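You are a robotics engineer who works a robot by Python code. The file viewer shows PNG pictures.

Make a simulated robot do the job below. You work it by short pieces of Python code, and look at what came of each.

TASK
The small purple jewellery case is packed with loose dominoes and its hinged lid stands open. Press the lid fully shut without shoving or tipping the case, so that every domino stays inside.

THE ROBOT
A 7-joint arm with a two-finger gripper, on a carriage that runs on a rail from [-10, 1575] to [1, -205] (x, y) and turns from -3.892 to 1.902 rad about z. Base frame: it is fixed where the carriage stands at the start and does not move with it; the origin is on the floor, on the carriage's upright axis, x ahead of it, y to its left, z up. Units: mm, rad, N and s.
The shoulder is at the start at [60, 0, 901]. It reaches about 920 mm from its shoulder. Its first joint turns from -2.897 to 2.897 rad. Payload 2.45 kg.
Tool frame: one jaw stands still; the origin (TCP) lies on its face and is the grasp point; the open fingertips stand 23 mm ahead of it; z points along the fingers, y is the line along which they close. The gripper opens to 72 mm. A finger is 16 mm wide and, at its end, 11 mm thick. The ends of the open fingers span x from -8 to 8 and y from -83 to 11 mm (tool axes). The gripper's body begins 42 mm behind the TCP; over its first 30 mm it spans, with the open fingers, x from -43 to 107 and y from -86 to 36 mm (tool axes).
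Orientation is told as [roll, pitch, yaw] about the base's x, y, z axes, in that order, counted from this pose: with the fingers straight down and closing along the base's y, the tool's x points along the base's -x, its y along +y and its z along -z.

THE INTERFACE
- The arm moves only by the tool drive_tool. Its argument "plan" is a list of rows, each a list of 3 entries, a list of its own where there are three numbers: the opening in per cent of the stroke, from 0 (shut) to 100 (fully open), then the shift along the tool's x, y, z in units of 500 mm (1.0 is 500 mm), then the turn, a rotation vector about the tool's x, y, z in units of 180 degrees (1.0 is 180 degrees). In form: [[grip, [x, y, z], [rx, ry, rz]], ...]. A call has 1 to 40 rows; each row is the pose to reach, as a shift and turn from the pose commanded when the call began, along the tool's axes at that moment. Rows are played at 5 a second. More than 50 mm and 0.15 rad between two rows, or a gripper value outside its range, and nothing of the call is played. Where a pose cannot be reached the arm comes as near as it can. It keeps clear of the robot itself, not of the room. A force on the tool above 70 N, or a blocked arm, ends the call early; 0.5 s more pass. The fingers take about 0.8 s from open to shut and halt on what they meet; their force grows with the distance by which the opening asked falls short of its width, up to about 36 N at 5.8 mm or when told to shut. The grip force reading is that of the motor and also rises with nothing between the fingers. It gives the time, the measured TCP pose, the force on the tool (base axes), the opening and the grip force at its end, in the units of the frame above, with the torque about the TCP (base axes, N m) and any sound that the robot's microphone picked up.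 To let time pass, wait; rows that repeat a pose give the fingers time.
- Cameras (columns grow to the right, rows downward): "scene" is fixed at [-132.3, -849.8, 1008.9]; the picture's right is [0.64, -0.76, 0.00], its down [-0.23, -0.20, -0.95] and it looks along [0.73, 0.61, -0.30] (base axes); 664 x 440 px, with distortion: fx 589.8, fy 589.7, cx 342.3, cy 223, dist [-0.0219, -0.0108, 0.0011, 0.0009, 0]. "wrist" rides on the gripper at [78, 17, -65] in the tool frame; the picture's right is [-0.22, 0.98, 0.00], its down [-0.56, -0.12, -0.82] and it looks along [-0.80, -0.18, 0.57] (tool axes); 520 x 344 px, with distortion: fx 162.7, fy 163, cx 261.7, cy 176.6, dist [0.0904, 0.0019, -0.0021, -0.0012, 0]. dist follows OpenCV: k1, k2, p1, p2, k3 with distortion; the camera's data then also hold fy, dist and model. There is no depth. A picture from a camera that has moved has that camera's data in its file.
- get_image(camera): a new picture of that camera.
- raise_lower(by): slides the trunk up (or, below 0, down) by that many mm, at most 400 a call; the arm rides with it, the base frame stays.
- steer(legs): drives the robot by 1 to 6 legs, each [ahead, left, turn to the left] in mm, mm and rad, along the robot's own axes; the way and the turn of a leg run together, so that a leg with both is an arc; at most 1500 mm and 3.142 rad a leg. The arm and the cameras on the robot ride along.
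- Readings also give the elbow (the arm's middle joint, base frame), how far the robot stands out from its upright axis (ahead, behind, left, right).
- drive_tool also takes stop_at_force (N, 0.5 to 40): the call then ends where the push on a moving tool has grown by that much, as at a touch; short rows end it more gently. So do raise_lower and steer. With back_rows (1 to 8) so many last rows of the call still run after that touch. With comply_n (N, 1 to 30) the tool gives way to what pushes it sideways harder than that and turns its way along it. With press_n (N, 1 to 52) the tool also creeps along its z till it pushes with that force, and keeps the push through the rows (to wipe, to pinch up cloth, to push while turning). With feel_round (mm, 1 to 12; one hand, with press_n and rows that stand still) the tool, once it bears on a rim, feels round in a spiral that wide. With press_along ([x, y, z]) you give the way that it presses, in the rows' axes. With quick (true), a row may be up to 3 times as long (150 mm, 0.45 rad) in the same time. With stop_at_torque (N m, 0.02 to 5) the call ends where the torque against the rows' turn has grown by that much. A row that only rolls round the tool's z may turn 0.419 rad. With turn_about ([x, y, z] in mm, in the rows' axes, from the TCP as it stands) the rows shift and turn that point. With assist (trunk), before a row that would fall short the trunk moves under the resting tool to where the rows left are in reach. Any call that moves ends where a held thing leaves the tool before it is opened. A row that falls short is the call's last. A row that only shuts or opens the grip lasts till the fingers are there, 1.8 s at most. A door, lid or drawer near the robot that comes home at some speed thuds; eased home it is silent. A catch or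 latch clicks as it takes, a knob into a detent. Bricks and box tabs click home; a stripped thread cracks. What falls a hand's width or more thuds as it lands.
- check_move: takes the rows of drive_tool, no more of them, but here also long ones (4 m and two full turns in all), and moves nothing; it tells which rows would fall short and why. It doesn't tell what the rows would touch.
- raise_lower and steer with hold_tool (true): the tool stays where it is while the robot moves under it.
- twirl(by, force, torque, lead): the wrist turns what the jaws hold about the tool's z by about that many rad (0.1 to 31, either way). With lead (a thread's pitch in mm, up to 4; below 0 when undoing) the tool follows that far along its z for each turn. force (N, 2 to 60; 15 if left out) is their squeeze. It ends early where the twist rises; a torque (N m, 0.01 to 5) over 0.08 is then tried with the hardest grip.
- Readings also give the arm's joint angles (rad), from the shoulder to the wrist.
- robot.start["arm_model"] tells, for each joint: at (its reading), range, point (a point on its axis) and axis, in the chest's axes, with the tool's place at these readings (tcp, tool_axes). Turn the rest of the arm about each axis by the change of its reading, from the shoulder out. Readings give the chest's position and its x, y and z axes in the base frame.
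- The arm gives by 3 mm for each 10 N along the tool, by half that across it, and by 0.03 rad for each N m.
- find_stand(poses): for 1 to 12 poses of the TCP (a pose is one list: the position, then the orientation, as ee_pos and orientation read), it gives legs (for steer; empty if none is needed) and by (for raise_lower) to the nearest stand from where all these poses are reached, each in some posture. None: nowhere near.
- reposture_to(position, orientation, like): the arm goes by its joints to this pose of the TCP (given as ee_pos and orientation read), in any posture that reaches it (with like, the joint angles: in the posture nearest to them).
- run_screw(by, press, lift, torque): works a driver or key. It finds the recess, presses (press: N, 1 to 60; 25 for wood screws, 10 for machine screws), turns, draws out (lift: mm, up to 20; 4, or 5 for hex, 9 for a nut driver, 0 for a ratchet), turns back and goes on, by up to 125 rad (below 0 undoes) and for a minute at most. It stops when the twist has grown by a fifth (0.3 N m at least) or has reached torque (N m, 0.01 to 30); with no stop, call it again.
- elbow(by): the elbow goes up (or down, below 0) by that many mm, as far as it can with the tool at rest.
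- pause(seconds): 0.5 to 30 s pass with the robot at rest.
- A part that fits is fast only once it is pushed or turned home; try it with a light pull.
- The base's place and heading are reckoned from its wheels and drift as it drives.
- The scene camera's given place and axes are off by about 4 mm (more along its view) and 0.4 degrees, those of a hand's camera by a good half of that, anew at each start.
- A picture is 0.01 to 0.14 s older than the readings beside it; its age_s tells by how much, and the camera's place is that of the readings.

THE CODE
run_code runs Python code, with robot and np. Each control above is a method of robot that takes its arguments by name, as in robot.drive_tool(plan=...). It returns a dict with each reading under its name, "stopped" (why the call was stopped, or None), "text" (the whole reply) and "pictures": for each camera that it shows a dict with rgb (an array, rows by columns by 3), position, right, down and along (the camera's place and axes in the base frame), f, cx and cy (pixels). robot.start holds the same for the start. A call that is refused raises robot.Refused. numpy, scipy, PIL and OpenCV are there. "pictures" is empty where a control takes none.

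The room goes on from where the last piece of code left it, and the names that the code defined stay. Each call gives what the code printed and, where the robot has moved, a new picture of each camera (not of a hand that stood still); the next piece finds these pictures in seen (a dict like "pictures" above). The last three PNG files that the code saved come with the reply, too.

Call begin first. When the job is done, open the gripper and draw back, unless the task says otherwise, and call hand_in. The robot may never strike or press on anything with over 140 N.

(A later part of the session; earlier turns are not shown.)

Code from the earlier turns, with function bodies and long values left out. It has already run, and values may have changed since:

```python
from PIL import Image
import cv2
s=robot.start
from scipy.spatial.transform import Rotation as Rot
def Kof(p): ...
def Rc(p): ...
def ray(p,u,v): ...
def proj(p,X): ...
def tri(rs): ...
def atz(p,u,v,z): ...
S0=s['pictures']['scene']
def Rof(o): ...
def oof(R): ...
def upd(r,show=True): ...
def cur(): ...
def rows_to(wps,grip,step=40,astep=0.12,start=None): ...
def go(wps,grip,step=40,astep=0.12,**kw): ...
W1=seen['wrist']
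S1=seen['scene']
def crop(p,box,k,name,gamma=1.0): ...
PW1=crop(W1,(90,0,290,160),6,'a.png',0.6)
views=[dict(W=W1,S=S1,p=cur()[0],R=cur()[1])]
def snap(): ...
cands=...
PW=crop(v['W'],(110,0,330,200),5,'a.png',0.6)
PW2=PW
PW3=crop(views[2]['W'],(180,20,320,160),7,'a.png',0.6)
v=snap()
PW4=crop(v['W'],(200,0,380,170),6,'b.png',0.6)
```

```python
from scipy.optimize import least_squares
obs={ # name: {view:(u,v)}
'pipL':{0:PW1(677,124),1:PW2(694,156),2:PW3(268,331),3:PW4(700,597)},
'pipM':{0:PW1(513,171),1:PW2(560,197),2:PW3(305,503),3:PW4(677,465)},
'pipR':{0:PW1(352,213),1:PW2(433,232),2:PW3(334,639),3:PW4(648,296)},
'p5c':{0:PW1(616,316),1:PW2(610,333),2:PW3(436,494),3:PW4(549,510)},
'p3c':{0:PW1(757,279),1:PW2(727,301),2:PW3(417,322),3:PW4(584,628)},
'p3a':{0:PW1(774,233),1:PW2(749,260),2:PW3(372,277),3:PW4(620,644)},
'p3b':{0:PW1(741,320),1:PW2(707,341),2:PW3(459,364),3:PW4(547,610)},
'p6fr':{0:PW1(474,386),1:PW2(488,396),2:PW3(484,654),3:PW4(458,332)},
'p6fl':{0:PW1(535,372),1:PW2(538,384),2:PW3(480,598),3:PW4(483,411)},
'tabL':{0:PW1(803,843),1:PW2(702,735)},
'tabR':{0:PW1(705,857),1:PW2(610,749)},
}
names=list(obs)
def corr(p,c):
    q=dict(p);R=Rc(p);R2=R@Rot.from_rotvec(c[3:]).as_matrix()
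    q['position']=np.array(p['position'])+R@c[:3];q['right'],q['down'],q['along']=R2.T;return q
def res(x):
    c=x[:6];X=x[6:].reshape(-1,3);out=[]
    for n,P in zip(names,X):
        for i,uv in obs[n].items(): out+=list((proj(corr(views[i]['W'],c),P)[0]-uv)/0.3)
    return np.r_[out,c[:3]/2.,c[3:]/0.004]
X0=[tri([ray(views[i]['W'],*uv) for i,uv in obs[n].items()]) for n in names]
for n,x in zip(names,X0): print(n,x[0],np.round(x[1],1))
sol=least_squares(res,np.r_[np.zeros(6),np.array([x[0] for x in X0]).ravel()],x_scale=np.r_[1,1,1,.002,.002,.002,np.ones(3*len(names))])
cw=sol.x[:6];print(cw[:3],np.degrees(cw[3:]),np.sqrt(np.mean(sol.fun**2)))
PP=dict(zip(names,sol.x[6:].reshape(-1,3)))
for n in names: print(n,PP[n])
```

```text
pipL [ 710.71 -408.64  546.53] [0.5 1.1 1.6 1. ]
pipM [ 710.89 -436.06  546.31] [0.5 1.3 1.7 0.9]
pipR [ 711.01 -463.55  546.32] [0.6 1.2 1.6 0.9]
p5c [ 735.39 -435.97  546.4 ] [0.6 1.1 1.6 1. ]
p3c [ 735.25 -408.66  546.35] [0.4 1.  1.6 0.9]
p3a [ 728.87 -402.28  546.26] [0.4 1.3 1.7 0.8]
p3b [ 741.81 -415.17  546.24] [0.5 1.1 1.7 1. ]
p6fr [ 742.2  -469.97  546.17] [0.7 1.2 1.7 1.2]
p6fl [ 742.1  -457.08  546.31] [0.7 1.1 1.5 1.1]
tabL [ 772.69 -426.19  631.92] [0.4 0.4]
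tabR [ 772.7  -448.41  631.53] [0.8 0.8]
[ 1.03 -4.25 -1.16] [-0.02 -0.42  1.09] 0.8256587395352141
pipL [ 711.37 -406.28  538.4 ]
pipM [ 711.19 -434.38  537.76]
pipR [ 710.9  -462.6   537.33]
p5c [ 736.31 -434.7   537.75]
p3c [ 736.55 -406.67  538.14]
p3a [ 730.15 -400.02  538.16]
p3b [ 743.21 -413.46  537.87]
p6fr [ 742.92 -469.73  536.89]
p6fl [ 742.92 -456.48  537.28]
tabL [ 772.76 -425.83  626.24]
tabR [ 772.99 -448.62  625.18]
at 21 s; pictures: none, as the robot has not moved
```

```python
from scipy.spatial import ConvexHull
from scipy import ndimage as ndi
# params: cx,cy,yaw, hx,hy (half sizes), z0,z1, lid: bx,bz (inner-face lower edge, rel. to centre x), ang, Llen, thick, lhy, tablen, tabhy
def rbox(lo,hi,r):
    lo=np.array(lo,float);hi=np.array(hi,float);r=min(r,(hi-lo).min()/2-1e-3)
    pts=[]
    ds=[np.array([np.cos(a)*np.cos(b),np.sin(a)*np.cos(b),np.sin(b)]) for a in np.linspace(0,np.pi/2,4) for b in np.linspace(0,np.pi/2,4)]
    ds=np.array(ds)
    for sx in(-1,1):
        for sy in(-1,1):
            for sz in(-1,1):
                sg=np.array([sx,sy,sz]);c=np.where(sg>0,hi-r,lo+r);pts.append(c+ds*sg*r)
    return np.vstack(pts)
def parts(m):
    cx,cy,yaw,hx,hy,z0,z1,bx,bz,ang,L,t,lhy,tl,thy,rr=m
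    Rz=Rot.from_rotvec([0,0,yaw]).as_matrix();c=np.array([cx,cy,0])
    body=rbox([-hx,-hy,z0],[hx,hy,z1],rr)@Rz.T+c
    d=np.array([-np.cos(ang),0,np.sin(ang)]);n=np.array([np.sin(ang),0,np.cos(ang)]);B=np.array([d,[0,1,0],n])
    o=np.array([bx,0,bz])
    lid=(rbox([0,-lhy,0],[L,lhy,t],rr)@B+o)@Rz.T+c
    tab=(rbox([L-3,-thy,t*0.1],[L+tl,thy,t*0.9],0.5)@B+o)@Rz.T+c
    return body,lid,tab
def nrm(p,X):
    Y=(X-np.array(p['position']))@Rc(p);return Y[:,:2]/Y[:,2:]
def outline(p,X,n=12):
    q=nrm(p,X);h=ConvexHull(q).vertices;V=X[h]
    return np.vstack([proj(p,V[i]+(V[(i+1)%len(V)]-V[i])*np.linspace(0,1,n,endpoint=False)[:,None]) for i in range(len(V))])
def overlay(p,m,box,k,gamma=0.6,extra=[]):
    a=((p['rgb']/255.)**gamma*255).astype(np.uint8)
    im=np.array(Image.fromarray(a).crop(box).resize(((box[2]-box[0])*k,(box[3]-box[1])*k),Image.BICUBIC))
    for X,col in list(zip(parts(m),[(0,255,0),(255,0,0),(255,160,0)]))+[(e,(0,200,255)) for e in extra]:
        o=(outline(p,X)-box[:2]+.5)*k-.5
        cv2.polylines(im,[np.round(o*16).astype(np.int32)],True,col,1,cv2.LINE_AA,4)
    return im
def sheet(ims,name):
    h=max(i.shape[0] for i in ims);Image.fromarray(np.hstack([np.pad(i,((0,h-i.shape[0]),(0,4),(0,0))) for i in ims])).save(name)
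def edgepts(p,box):
    from skimage import measure
m0=np.array([724,-434.5,0,33,49,517,545,38,549,np.radians(100),68,5,49,12,11.5,2.])
boxes=[(90,0,290,160),(150,0,300,160),(180,20,320,160),(210,0,350,150)]
def dark_contours(p,box,k=4):
    g=cv2.resize(p['rgb'][box[1]:box[3],box[0]:box[2],1].astype(np.float32),None,fx=k,fy=k,interpolation=cv2.INTER_CUBIC)
    thr=(np.percentile(g,8)+np.percentile(g,70))/2
    cs,_=cv2.findContours((g<thr).astype(np.uint8),cv2.RETR_EXTERNAL,cv2.CHAIN_APPROX_NONE)
    P=np.vstack([c[:,0] for c in cs if len(c)>100]).astype(float)
    P=P[(P[:,0]>2)&(P[:,1]>2)&(P[:,0]<g.shape[1]-3)&(P[:,1]<g.shape[0]-3)]
    return ((P+.5)/k-.5+box[:2])[::6]
CP=[dark_contours(views[i]['W'],b) for i,b in enumerate(boxes)]
def sdist(p,X,Pn):
    q=nrm(p,X);eq=ConvexHull(q).equations
    return (Pn@eq[:,:2].T+eq[:,2]).max(1)*p['f']
def und(p,P): return cv2.undistortPointsIter(P[:,None].astype(float),Kof(p),np.array(p['dist'],float),None,None,(3,100,1e-9))[:,0]
CN=[und(views[i]['W'],P) for i,P in enumerate(CP)]
def sres(m,c,idx=range(4)):
    ps=parts(m);out=[]
    for i in idx:
        p=corr(views[i]['W'],c); out.append(np.min([sdist(p,X,CN[i]) for X in ps],0))
    return out
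keep=[np.abs(r)<7 for r in sres(m0,cw)]
sc=np.array([1,1,.01,1,1,1,1,1,1,.01,1,1,1,1,1,1.])
f=lambda m:np.concatenate([r[k] for r,k in zip(sres(m,cw),keep)])
so=least_squares(f,m0,loss='cauchy',f_scale=0.7,x_scale=sc,diff_step=None)
m1=so.x;print(dict(zip('cx,cy,yaw,hx,hy,z0,z1,bx,bz,ang,L,t,lhy,tl,thy,rr'.split(','),np.round(m1,3))),np.median(np.abs(so.fun)))
sheet([overlay(corr(views[i]['W'],cw),m1,boxes[i],4) for i in (0,1)],'a.png')
sheet([overlay(corr(views[i]['W'],cw),m1,boxes[i],5) for i in (2,3)],'b.png')
sheet([overlay(S0,m1,(420,250,540,360),7)],'c.png')
```

```text
{'cx': np.float64(724.118), 'cy': np.float64(-435.032), 'yaw': np.float64(-0.015), 'hx': np.float64(36.462), 'hy': np.float64(50.694), 'z0': np.float64(507.106), 'z1': np.float64(546.739), 'bx': np.float64(36.865), 'bz': np.float64(545.563), 'ang': np.float64(1.632), 'L': np.float64(70.277), 't': np.float64(8.871), 'lhy': np.float64(49.289), 'tl': np.float64(10.313), 'thy': np.float64(10.291), 'rr': np.float64(9.102)} 0.2668860489966831
at 21 s; pictures: a.png, b.png, c.png
```

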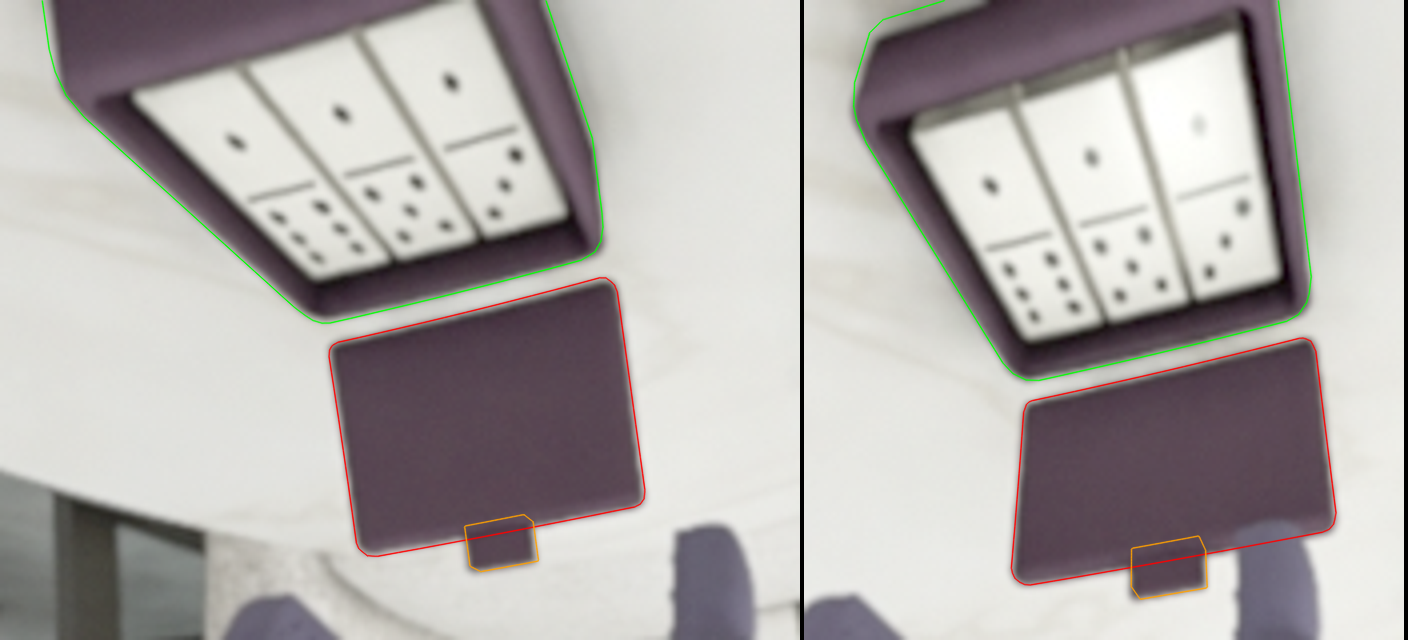

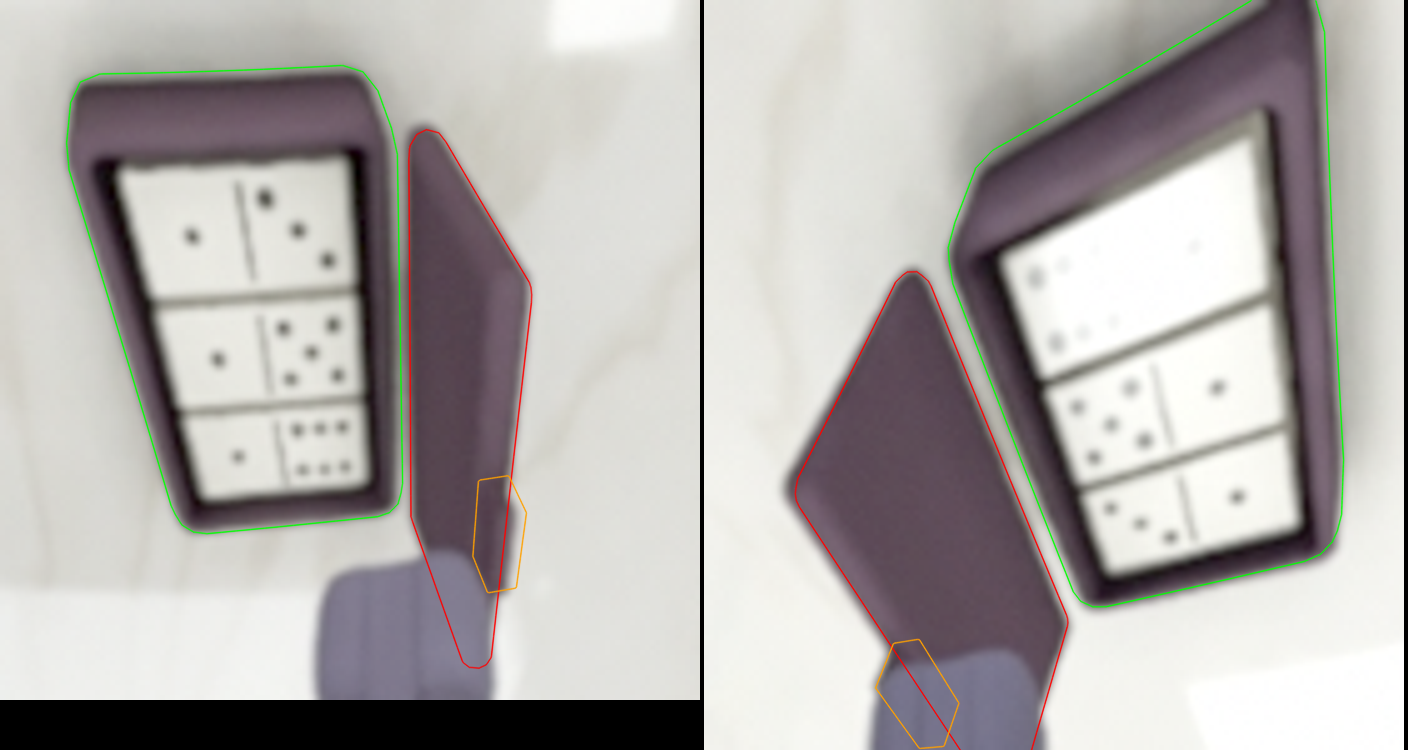

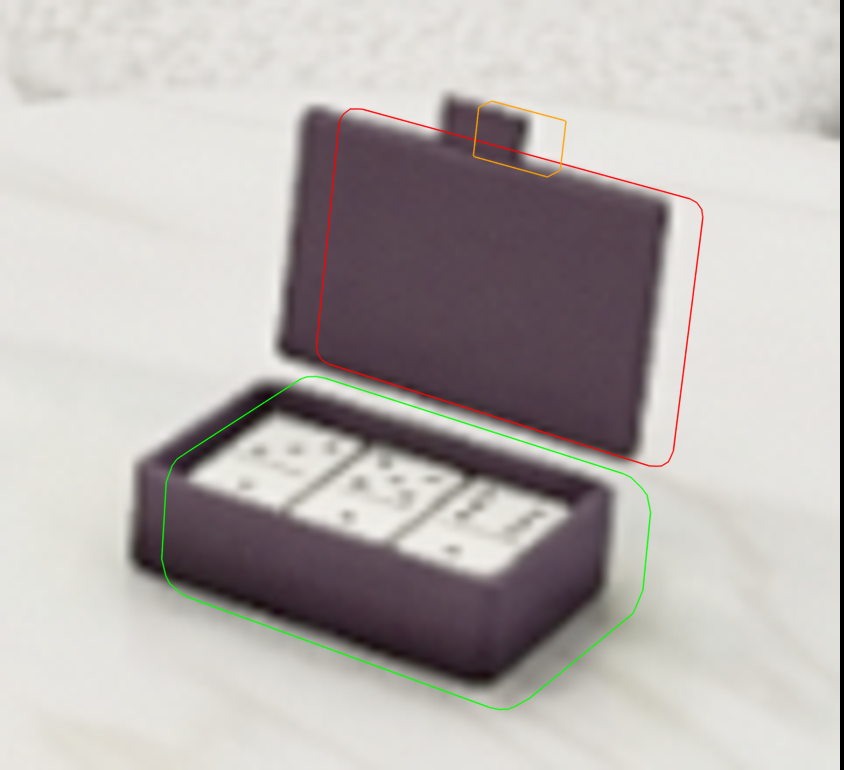

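```python
def Rw(t): return Rof([0,-t,0])@Rot.from_rotvec([0,0,np.pi/2]).as_matrix()
RW=Rw(0.35);print(RW)
wp=[([730,-450,700],Rof([0,-0.3,0])),([745,-435,700],RW),([790,-435,680],RW)]
rows=rows_to(wp,0,20,0.14);print(len(rows),robot.check_move(plan=rows)['text'])
print(robot.check_move(plan=rows_to(wp+[([790,-435,620],RW),([750,-435,625],RW),([700,-435,570],RW)],0,200,1.0))['text'])
```

```text
[[-0.    0.94  0.34]
 [ 1.    0.    0.  ]
 [-0.    0.34 -0.94]]
25 every row is in reach
every row is in reach
at 21 s; pictures: scene, wrist
```

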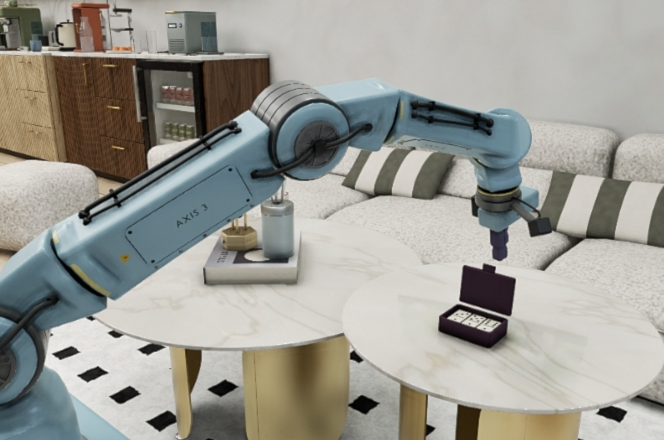

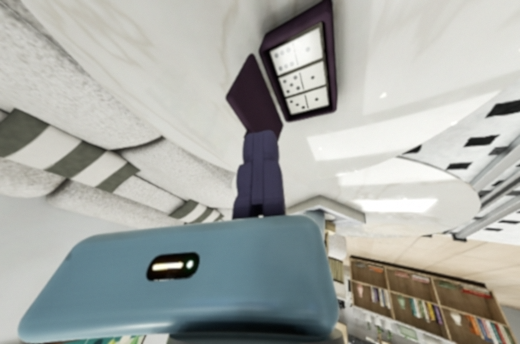

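```python
r=go(wp,0,20,0.14)
v=snap()
def finger(p,R): return rbox([-8,-11,-10],[8,11,23],2)@R.T+p
def show(v,m=None,wb=(150,0,350,200),sb=(420,210,560,360)):
    m=m1 if m is None else m
    sheet([overlay(corr(v['W'],cw),m,wb,4,extra=[finger(v['p'],v['R'])]),overlay(v['S'],m,sb,5,extra=[finger(v['p'],v['R'])])],'a.png')
show(v)
```

```text
{'stopped': None, 'time': 26.4, 'ee_pos': [789.1, -435.5, 680.8], 'orientation': [0.349, 0.0, -1.575], 'wrist_force': [0.1, -0.1, -0.1], 'torque': [0.01, 0.0, 0.0], 'finger_gap': 0.1, 'joint angles': [0.248, 1.122, -0.351, 0.574, 0.086, 1.37, 0.71], 'elbow': [426.2, -306.8, 846.2]}
at 26 s; pictures: scene, wrist, a.png
```

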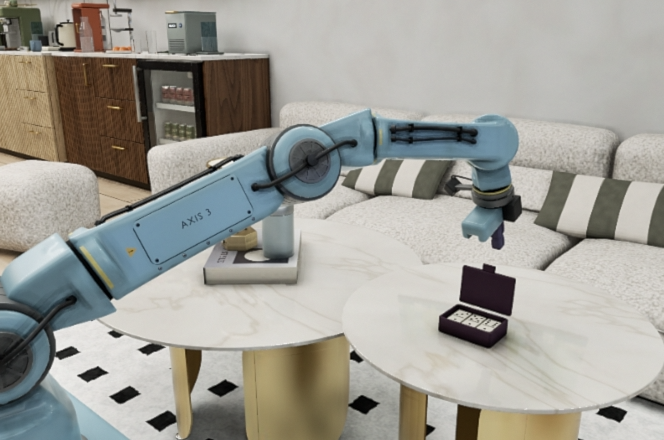

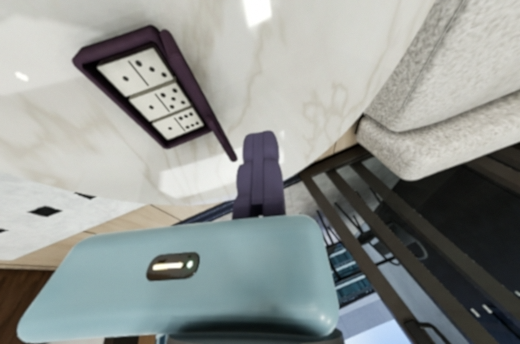

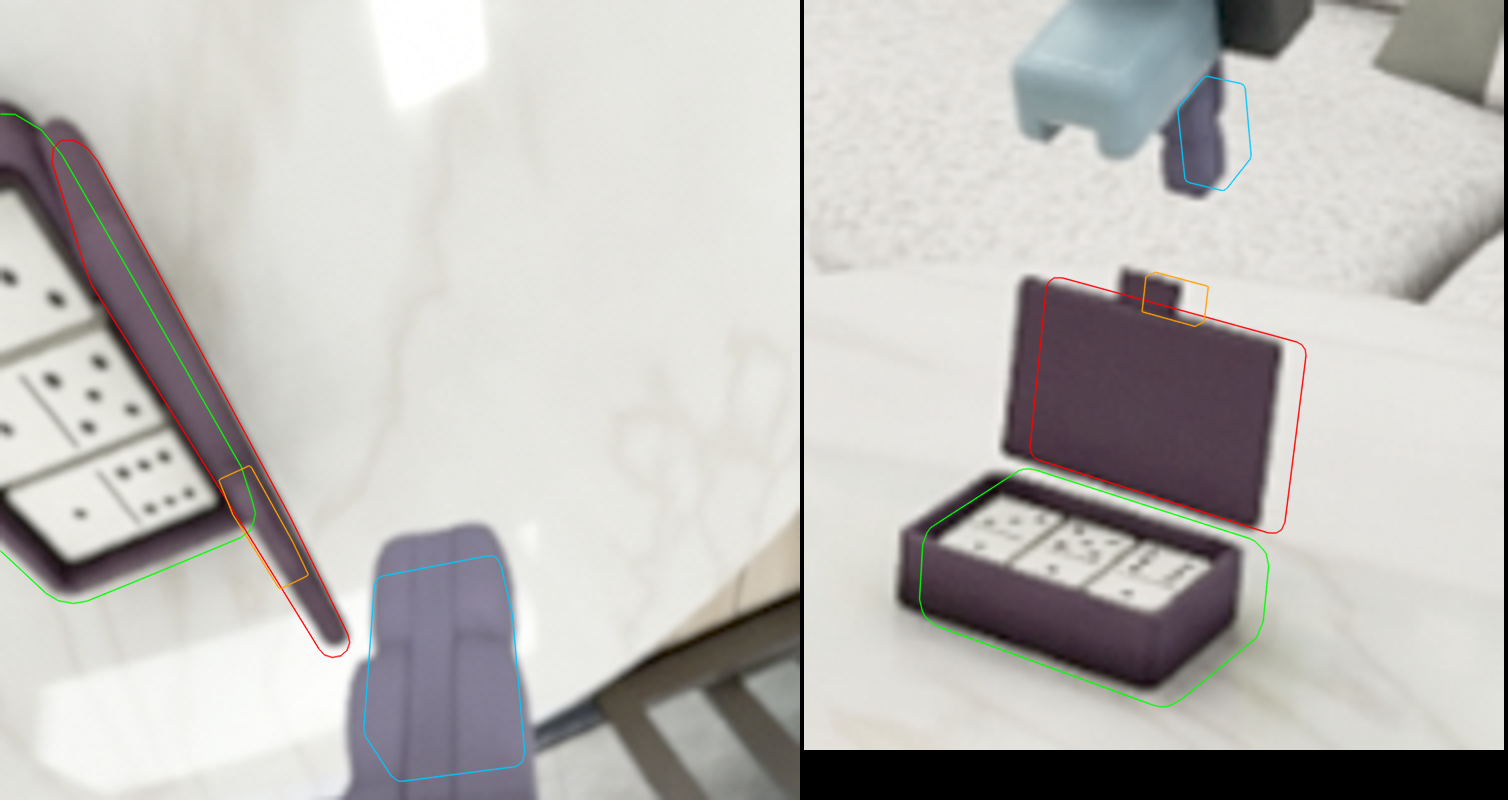

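```python
v=views[4]
PW5=crop(v['W'],(60,10,300,190),5,'b.png',0.6)
sheet([overlay(v['W'],m1,(200,100,320,220),7,extra=[finger(v['p'],v['R'])])],'a.png')
for v in views:
    p=v['W'];print(v['R'].T@(p['position']-v['p']),v['R'].T@p['along'],v['R'].T@p['right'])
```

```text
[ 77.03  17.13 -66.21] [-0.8  -0.18  0.57] [-0.22  0.98  0.  ]
[ 76.15  17.95 -65.74] [-0.8  -0.18  0.57] [-0.22  0.98 -0.  ]
[ 77.5   16.48 -65.14] [-0.8  -0.18  0.58] [-0.22  0.98 -0.  ]
[ 79.29  18.5  -65.42] [-0.8  -0.18  0.57] [-0.22  0.98 -0.  ]
[ 78.38  17.83 -63.11] [-0.8  -0.18  0.57] [-0.22  0.98  0.  ]
at 26 s; pictures: b.png, a.png
```

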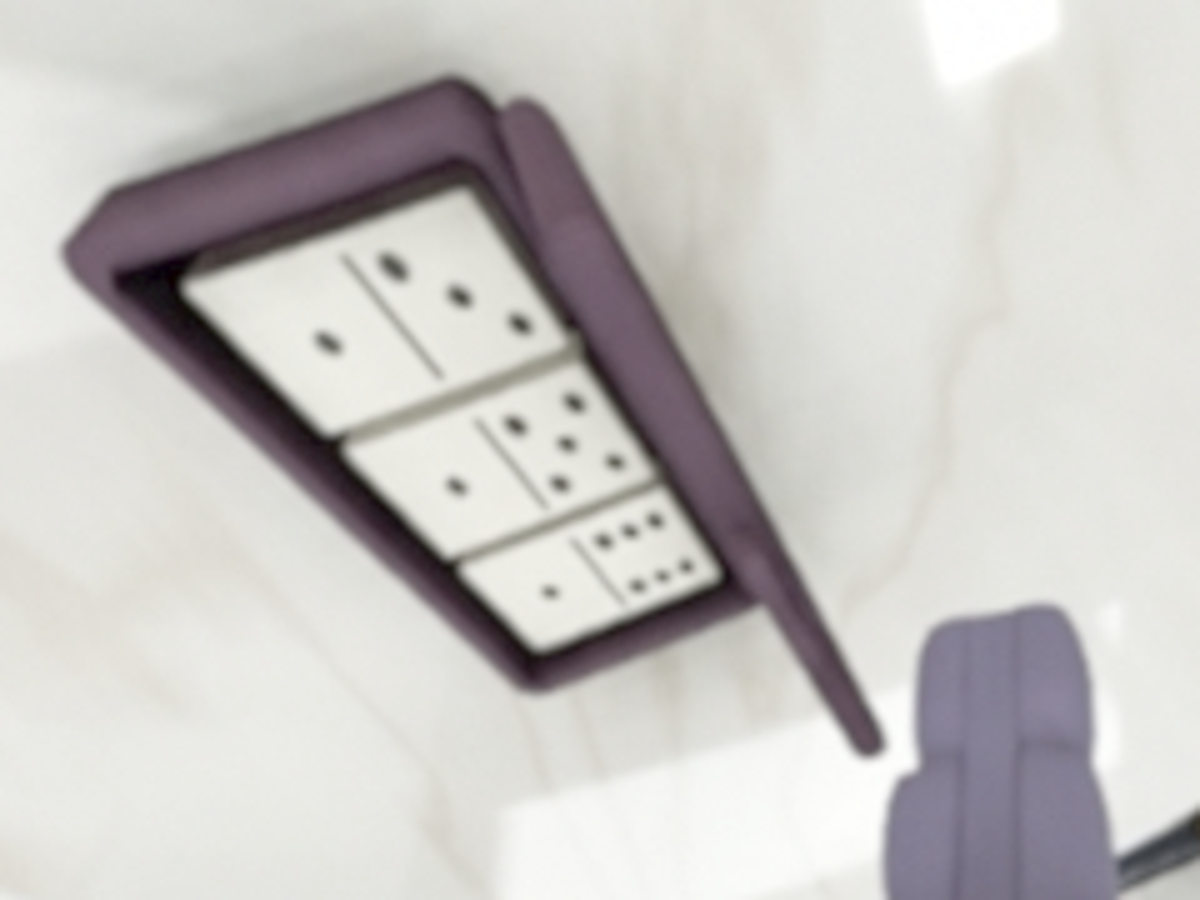

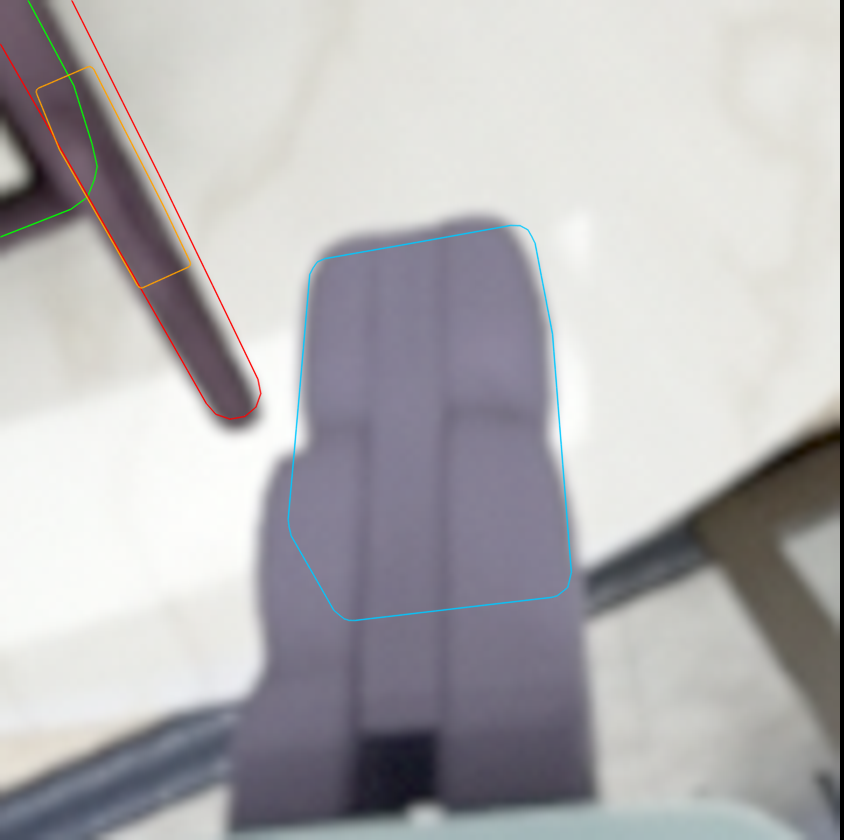

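```python
for n,uv in {'pipL':(329,343),'pipM':(457,486),'pipR':(550,592),'p5c':(567,443),'p3c':(459,297),'p3a':(394,267),'p3b':(520,324),'p6fr':(686,566),'p6fl':(656,520)}.items(): obs[n][4]=PW5(*uv)
def bundle():
    nv=1+max(max(o) for o in obs.values())
    def res(x):
        c=x[:6];cv=x[6:6+6*nv].reshape(nv,6);X=x[6+6*nv:].reshape(-1,3);out=[]
        cams=[corr(views[i]['W'],c+cv[i]) for i in range(nv)]
        for n,P in zip(names,X):
            for i,uv in obs[n].items(): out+=list((proj(cams[i],P)[0]-uv)/0.25)
        return np.r_[out,c[:3]/1.,c[3:]/0.004,(cv[:,:3]/1.).ravel(),(cv[:,3:]/0.003).ravel()]
    x0=np.r_[np.zeros(6+6*nv),np.array([PP[n] for n in names]).ravel()]
    so=least_squares(res,x0,x_scale=np.r_[np.tile([1,1,1,.003,.003,.003],nv+1),np.ones(3*len(names))])
    return so.x[:6],so.x[6:6+6*nv].reshape(nv,6),dict(zip(names,so.x[6+6*nv:].reshape(-1,3))),np.sqrt(np.mean(so.fun**2))
cw,cvs,PP,e=bundle();print(cw[:3],np.degrees(cw[3:]),e);print(cvs[:,:3]);
for n in names: print(n,PP[n])
def dark_contours(p,box,k=4,thr=None):
    g=cv2.resize(p['rgb'][box[1]:box[3],box[0]:box[2],1].astype(np.float32),None,fx=k,fy=k,interpolation=cv2.INTER_CUBIC)
    thr=np.percentile(g,4)*0.6+np.percentile(g,70)*0.4
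    cs,_=cv2.findContours((g<thr).astype(np.uint8),cv2.RETR_EXTERNAL,cv2.CHAIN_APPROX_NONE)
    P=np.vstack([c[:,0] for c in cs if len(c)>100]).astype(float)
    P=P[(P[:,0]>2)&(P[:,1]>2)&(P[:,0]<g.shape[1]-3)&(P[:,1]<g.shape[0]-3)]
    return ((P+.5)/k-.5+box[:2])[::6]
boxes=boxes[:4]+[(60,10,242,165)]
CP=[dark_contours(views[i]['W'],b) for i,b in enumerate(boxes)]
CN=[und(views[i]['W'],P) for i,P in enumerate(CP)]
cams=[corr(views[i]['W'],cw+cvs[i]) for i in range(5)]
def sres(m):
    ps=parts(np.r_[m[:15],2.5]);return [np.min([sdist(cams[i],X,CN[i]) for X in ps],0) for i in range(5)]
mm=m1.copy();mm[[3,4,5,6,8,11]]=[33,48,520,550,553,6]
for lim in (7,2.5):
    keep=[np.abs(r)<lim for r in sres(mm)]
    so=least_squares(lambda m:np.concatenate([r[k] for r,k in zip(sres(m),keep)]),mm,loss='cauchy',f_scale=0.5,x_scale=sc);mm=so.x
m1=np.r_[mm[:15],2.5];print(dict(zip('cx,cy,yaw,hx,hy,z0,z1,bx,bz,ang,L,t,lhy,tl,thy,rr'.split(','),map(float,np.round(m1,3)))),np.median(np.abs(so.fun)))
sheet([overlay(cams[i],m1,boxes[i],4) for i in (0,1)],'a.png')
sheet([overlay(cams[i],m1,boxes[i],3) for i in (2,3,4)],'b.png')
```

```text
[ 0.6  -0.48 -0.55] [0.05 0.08 0.07] 0.3726474558348238
[[-0.27 -0.38  0.21]
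 [-0.32 -0.76 -0.39]
 [ 0.47 -0.21  0.38]
 [ 0.18 -0.26  0.52]
 [ 0.55  1.13 -1.27]]
pipL [ 710.92 -408.08  544.27]
pipM [ 711.06 -435.63  544.17]
pipR [ 711.09 -463.23  544.26]
p5c [ 735.74 -435.45  544.14]
p3c [ 735.51 -408.    544.25]
p3a [ 729.16 -401.62  544.12]
p3b [ 742.09 -414.5   544.13]
p6fr [ 742.49 -469.64  544.02]
p6fl [ 742.46 -456.69  544.06]
tabL [ 770.96 -424.82  631.38]
tabR [ 770.9  -446.85  631.02]
{'cx': 723.489, 'cy': -435.782, 'yaw': 0.006, 'hx': 34.132, 'hy': 48.432, 'z0': 517.798, 'z1': 550.438, 'bx': 37.098, 'bz': 552.785, 'ang': 1.649, 'L': 67.03, 't': 7.086, 'lhy': 47.959, 'tl': 10.642, 'thy': 9.923, 'rr': 2.5} 0.21519564955849008
at 26 s; pictures: a.png, b.png
```

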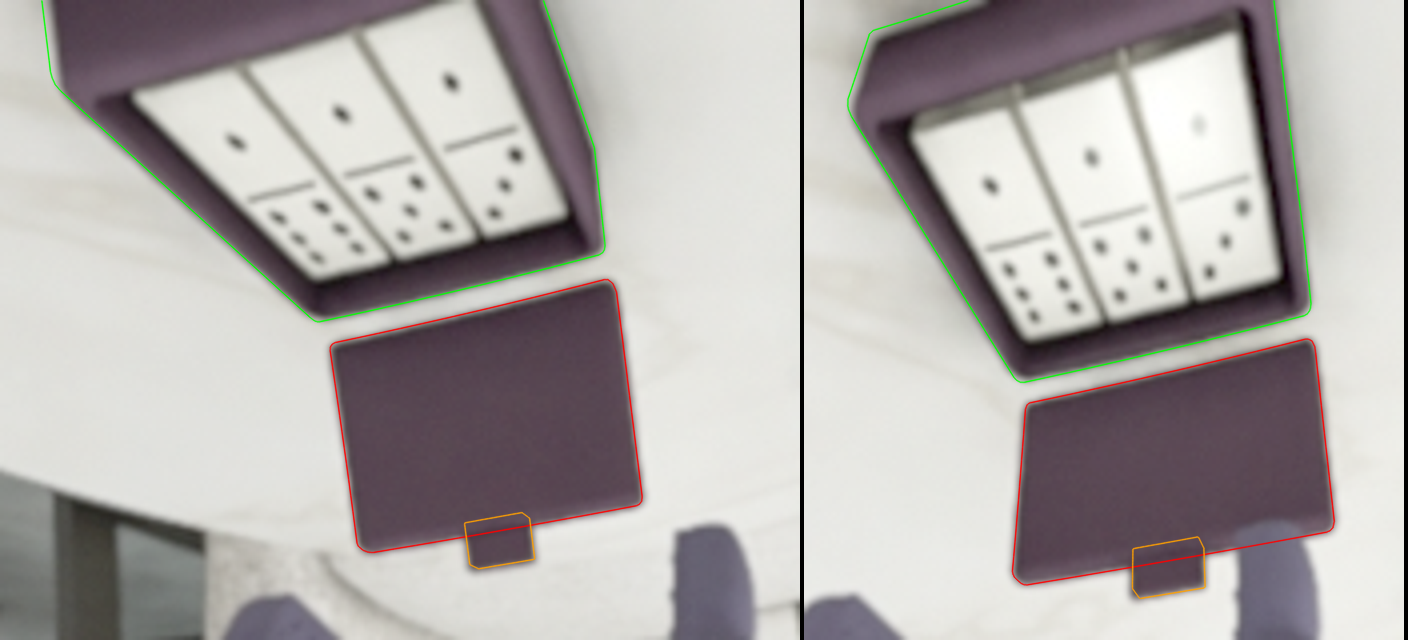

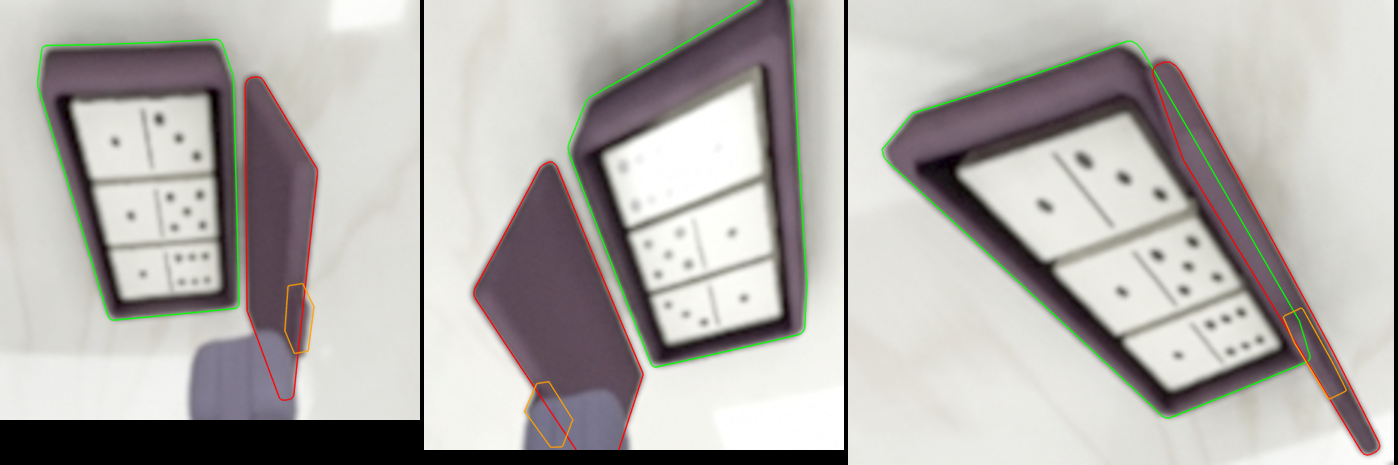

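```python
H=np.array([760.,550.]);YC=-435.8
def tcp_for(th,rho=60,t=7,R=RW):
    th=np.radians(th);C=H+rho*np.array([-np.cos(th),np.sin(th)])+t*np.array([np.sin(th),np.cos(th)])
    return np.array([C[0],YC,C[1]])-R@np.array([0,-11,23.])
def mlid(th):
    m=m1.copy();d=np.radians(th)-m1[9];b=np.array([m1[0]+m1[7],m1[8]])-H
    b=np.array([[np.cos(d),np.sin(d)],[-np.sin(d),np.cos(d)]])@b+H
    m[7]=b[0]-m1[0];m[8]=b[1];m[9]=np.radians(th);return m
for th in (120,110,100,90,60,30,10,0): print(th,tcp_for(th))
r=go([([798,YC,665],RW),([798,YC,634],RW)],0,step=5,stop_at_force=3)
v=snap()
def show(v,m=None,wb=(60,0,360,220),sb=(420,230,550,360)):
    m=m1 if m is None else m
    S=dict(v['S']);S['cx']=S['cx']-4.8;S['cy']=S['cy']+0.8
    sheet([overlay(corr(v['W'],cw),m,wb,3,extra=[finger(v['p'],v['R'])]),overlay(S,m,sb,5,extra=[finger(v['p'],v['R'])])],'a.png')
show(v)
```

```text
120 [ 798.51 -435.8   623.84]
110 [ 789.55 -435.8   629.36]
100 [ 779.76 -435.8   633.25]
90 [ 769.45 -435.8   635.38]
60 [ 738.51 -435.8   630.84]
30 [ 713.98 -435.8   611.44]
10 [ 704.57 -435.8   592.69]
0 [ 702.45 -435.8   582.38]
{'stopped': None, 'time': 29.0, 'ee_pos': [798.6, -435.1, 632.9], 'orientation': [0.351, 0.0, -1.575], 'wrist_force': [0.8, 0.0, 0.4], 'torque': [0.01, 0.0, -0.02], 'finger_gap': 0.1, 'joint angles': [0.25, 1.189, -0.335, 0.571, 0.115, 1.29, 0.733], 'elbow': [438.0, -309.1, 820.8]}
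at 29 s; pictures: scene, wrist, a.png
```

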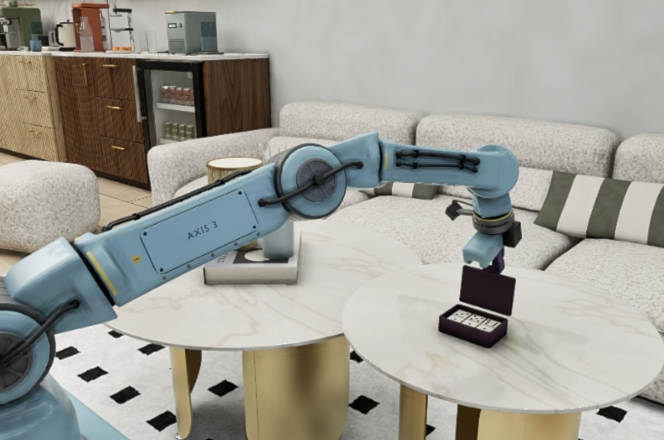

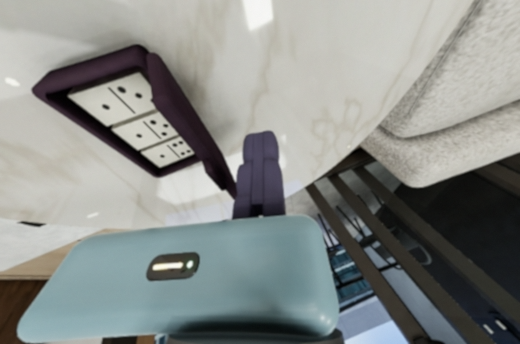

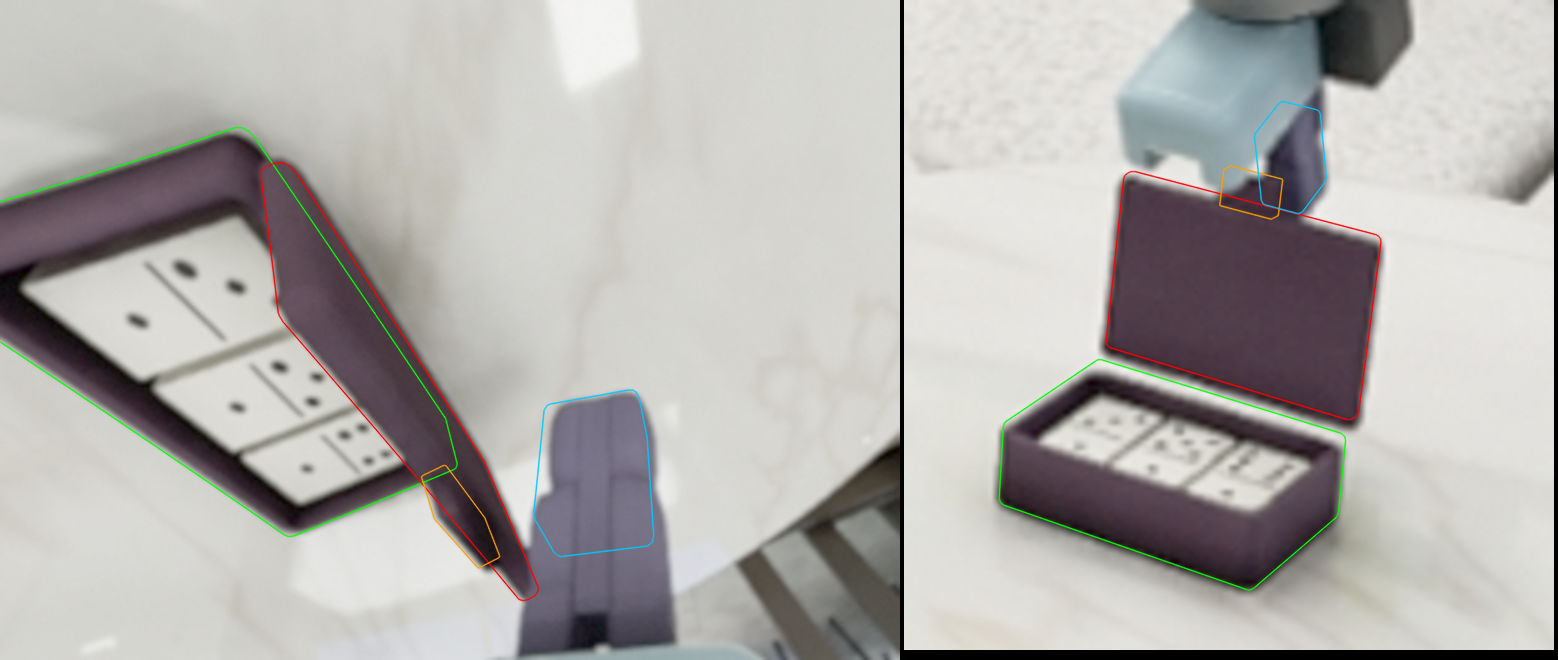

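```python
def shift(S,box=(437,318,510,350)):
    a=S0['rgb'][box[1]:box[3],box[0]:box[2],1].astype(np.float32);b=S['rgb'][box[1]:box[3],box[0]:box[2],1].astype(np.float32)
    Wm=np.eye(2,3,dtype=np.float32)
    try: cc,Wm=cv2.findTransformECC(a,b,Wm,cv2.MOTION_TRANSLATION,(3,100,1e-6),None,1)
    except Exception as e: return None
    return round(cc,3),Wm[:,2]
print(shift(views[-1]['S']))
r=go([([788,YC,633],RW),([780,YC,633],RW)]+[(tcp_for(th),RW) for th in (96,92,88,85)],0,step=2.5,stop_at_force=2.5)
print(r['text'])
v=snap();print(shift(v['S']));show(v,mlid(78))
```

```text
(0.998, array([-0.03, -0.03], dtype=float32))
{'stopped': None, 'time': 32.8, 'ee_pos': [764.2, -436.2, 638.4], 'orientation': [0.35, -0.001, -1.565], 'wrist_force': [-0.1, -1.0, -0.2], 'torque': [-0.01, -0.02, -0.02], 'finger_gap': 0.1, 'joint angles': [0.236, 1.033, -0.3, 0.904, 0.178, 1.094, 0.689], 'elbow': [415.4, -300.4, 878.4]}
time: 32.8
ee_pos: [764.2, -436.2, 638.4]
orientation: [0.35, -0.001, -1.565]
wrist_force: [-0.1, -1.0, -0.2]
torque: [-0.01, -0.02, -0.02]
finger_gap: 0.1
finger_force: 26.2
joint angles: [0.236, 1.033, -0.3, 0.904, 0.178, 1.094, 0.689]
elbow: [415.4, -300.4, 878.4]
joints allow a turn about the tool's z of: [2.618, -4.189]
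trunk travel left (down, up): [-184.0, 406.0]
robot x, y, heading: [0.7, -199.8, 0.0]
stands out: [782.0, 228.0, 1987.0, 299.0]
chest position: [1.7, -200.8, 702.2]
chest axes: [[1.0, 0.0, 0.0], [0.0, 1.0, 0.0], [0.0, 0.0, 1.0]]
(0.995, array([-0.08, -0.04], dtype=float32))
at 33 s; pictures: scene, wrist, a.png
```

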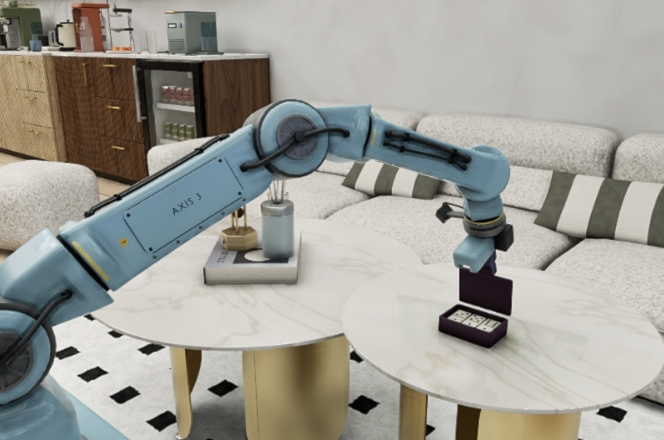

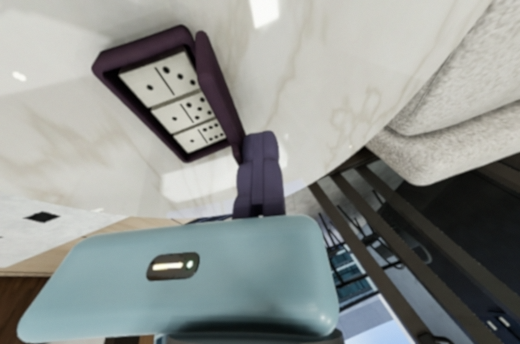

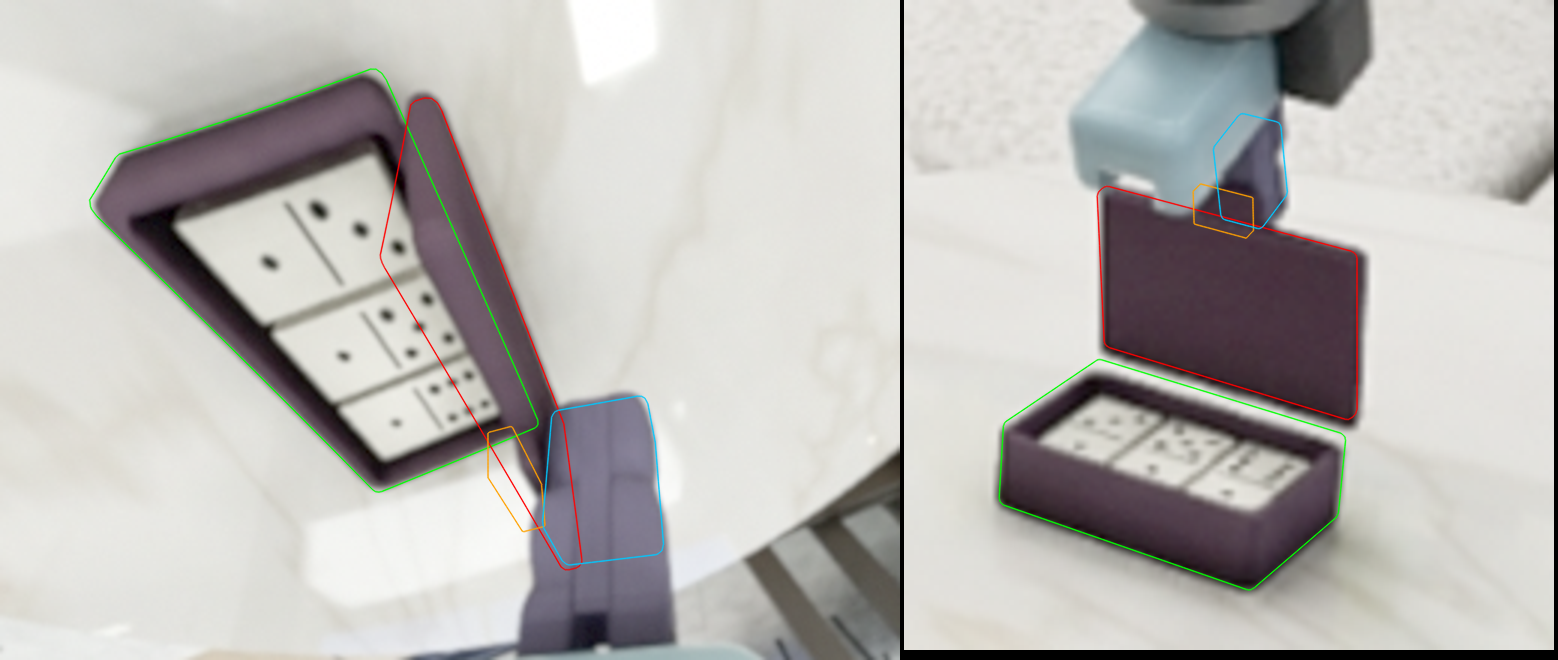

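```python
r=go([(tcp_for(th),RW) for th in np.arange(82,54,-3)],0,step=4,stop_at_force=2.5)
print([l for l in r['text'].split('\n') if 'sound' in l.lower() or 'heard' in l.lower()], set(r)-set(s))
v=snap();print(shift(v['S']));show(v,mlid(55))
```

```text
{'stopped': None, 'time': 35.5, 'ee_pos': [733.9, -436.1, 626.6], 'orientation': [0.35, -0.001, -1.565], 'wrist_force': [-0.6, 0.4, -0.5], 'torque': [-0.01, -0.05, 0.0], 'finger_gap': 0.1, 'joint angles': [0.237, 0.948, -0.276, 1.117, 0.234, 0.951, 0.663], 'elbow': [401.3, -296.6, 909.3]}
[] {"joints allow a turn about the tool's z of"}
(0.954, array([-0.41, -0.1 ], dtype=float32))
at 36 s; pictures: scene, wrist, a.png
```

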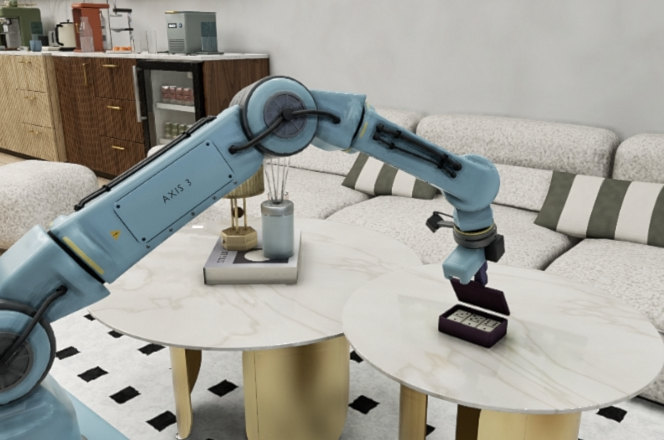

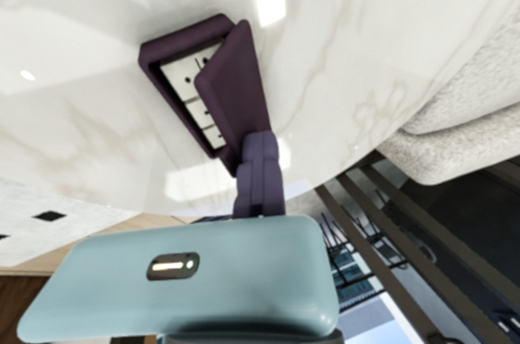

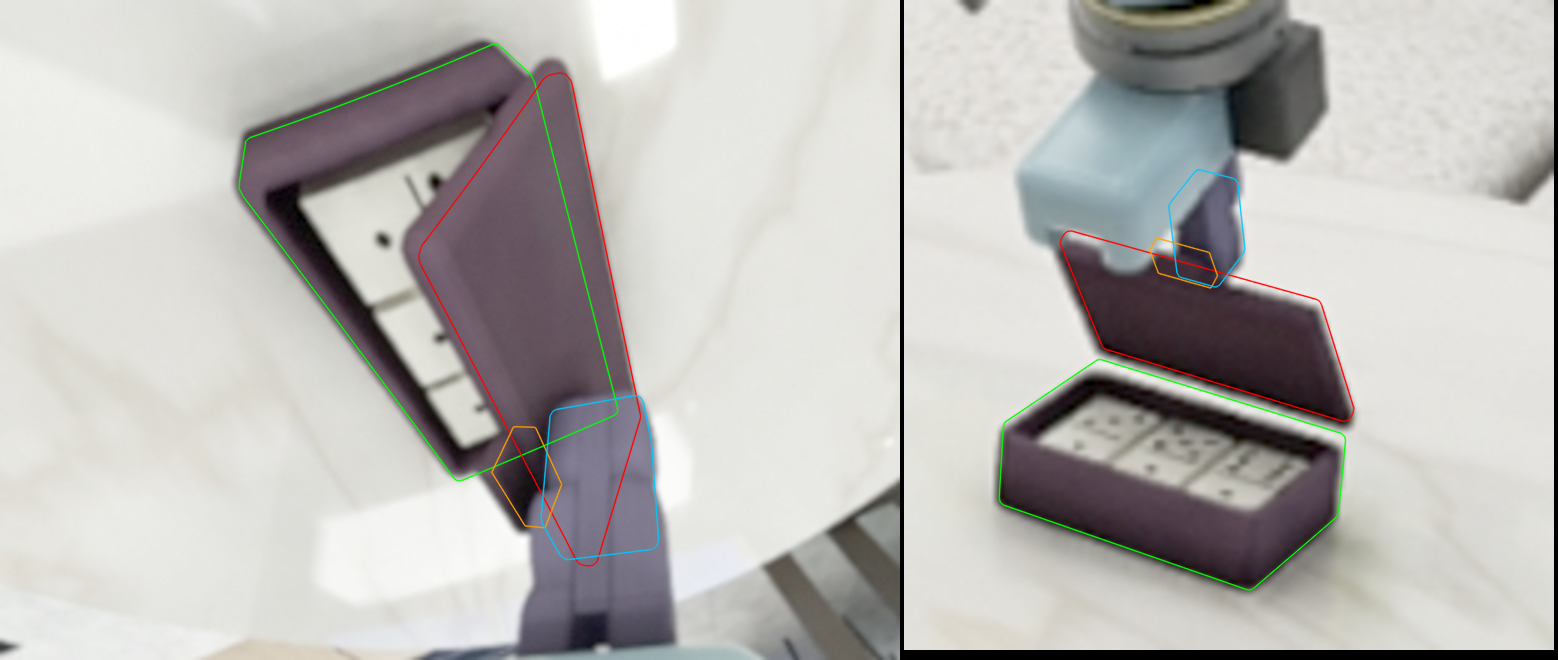

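```python
r=go([(tcp_for(th,rho=60-2*(55-th)/40),RW) for th in np.arange(52,14,-3)],0,step=4,stop_at_force=2.5)
print(set(r)-set(s))
v=snap();print(shift(v['S'],(437,333,495,350)));show(v,mlid(15),wb=(110,0,410,220))
```

```text
{'stopped': None, 'time': 38.5, 'ee_pos': [708.6, -437.2, 598.0], 'orientation': [0.349, -0.001, -1.574], 'wrist_force': [0.6, 0.1, -0.3], 'torque': [-0.01, -0.01, 0.0], 'finger_gap': 0.1, 'joint angles': [0.251, 0.918, -0.244, 1.274, 0.302, 0.803, 0.642], 'elbow': [393.2, -296.3, 918.9]}
{"joints allow a turn about the tool's z of"}
(0.993, array([-0.3 , -0.05], dtype=float32))
at 39 s; pictures: scene, wrist, a.png
```

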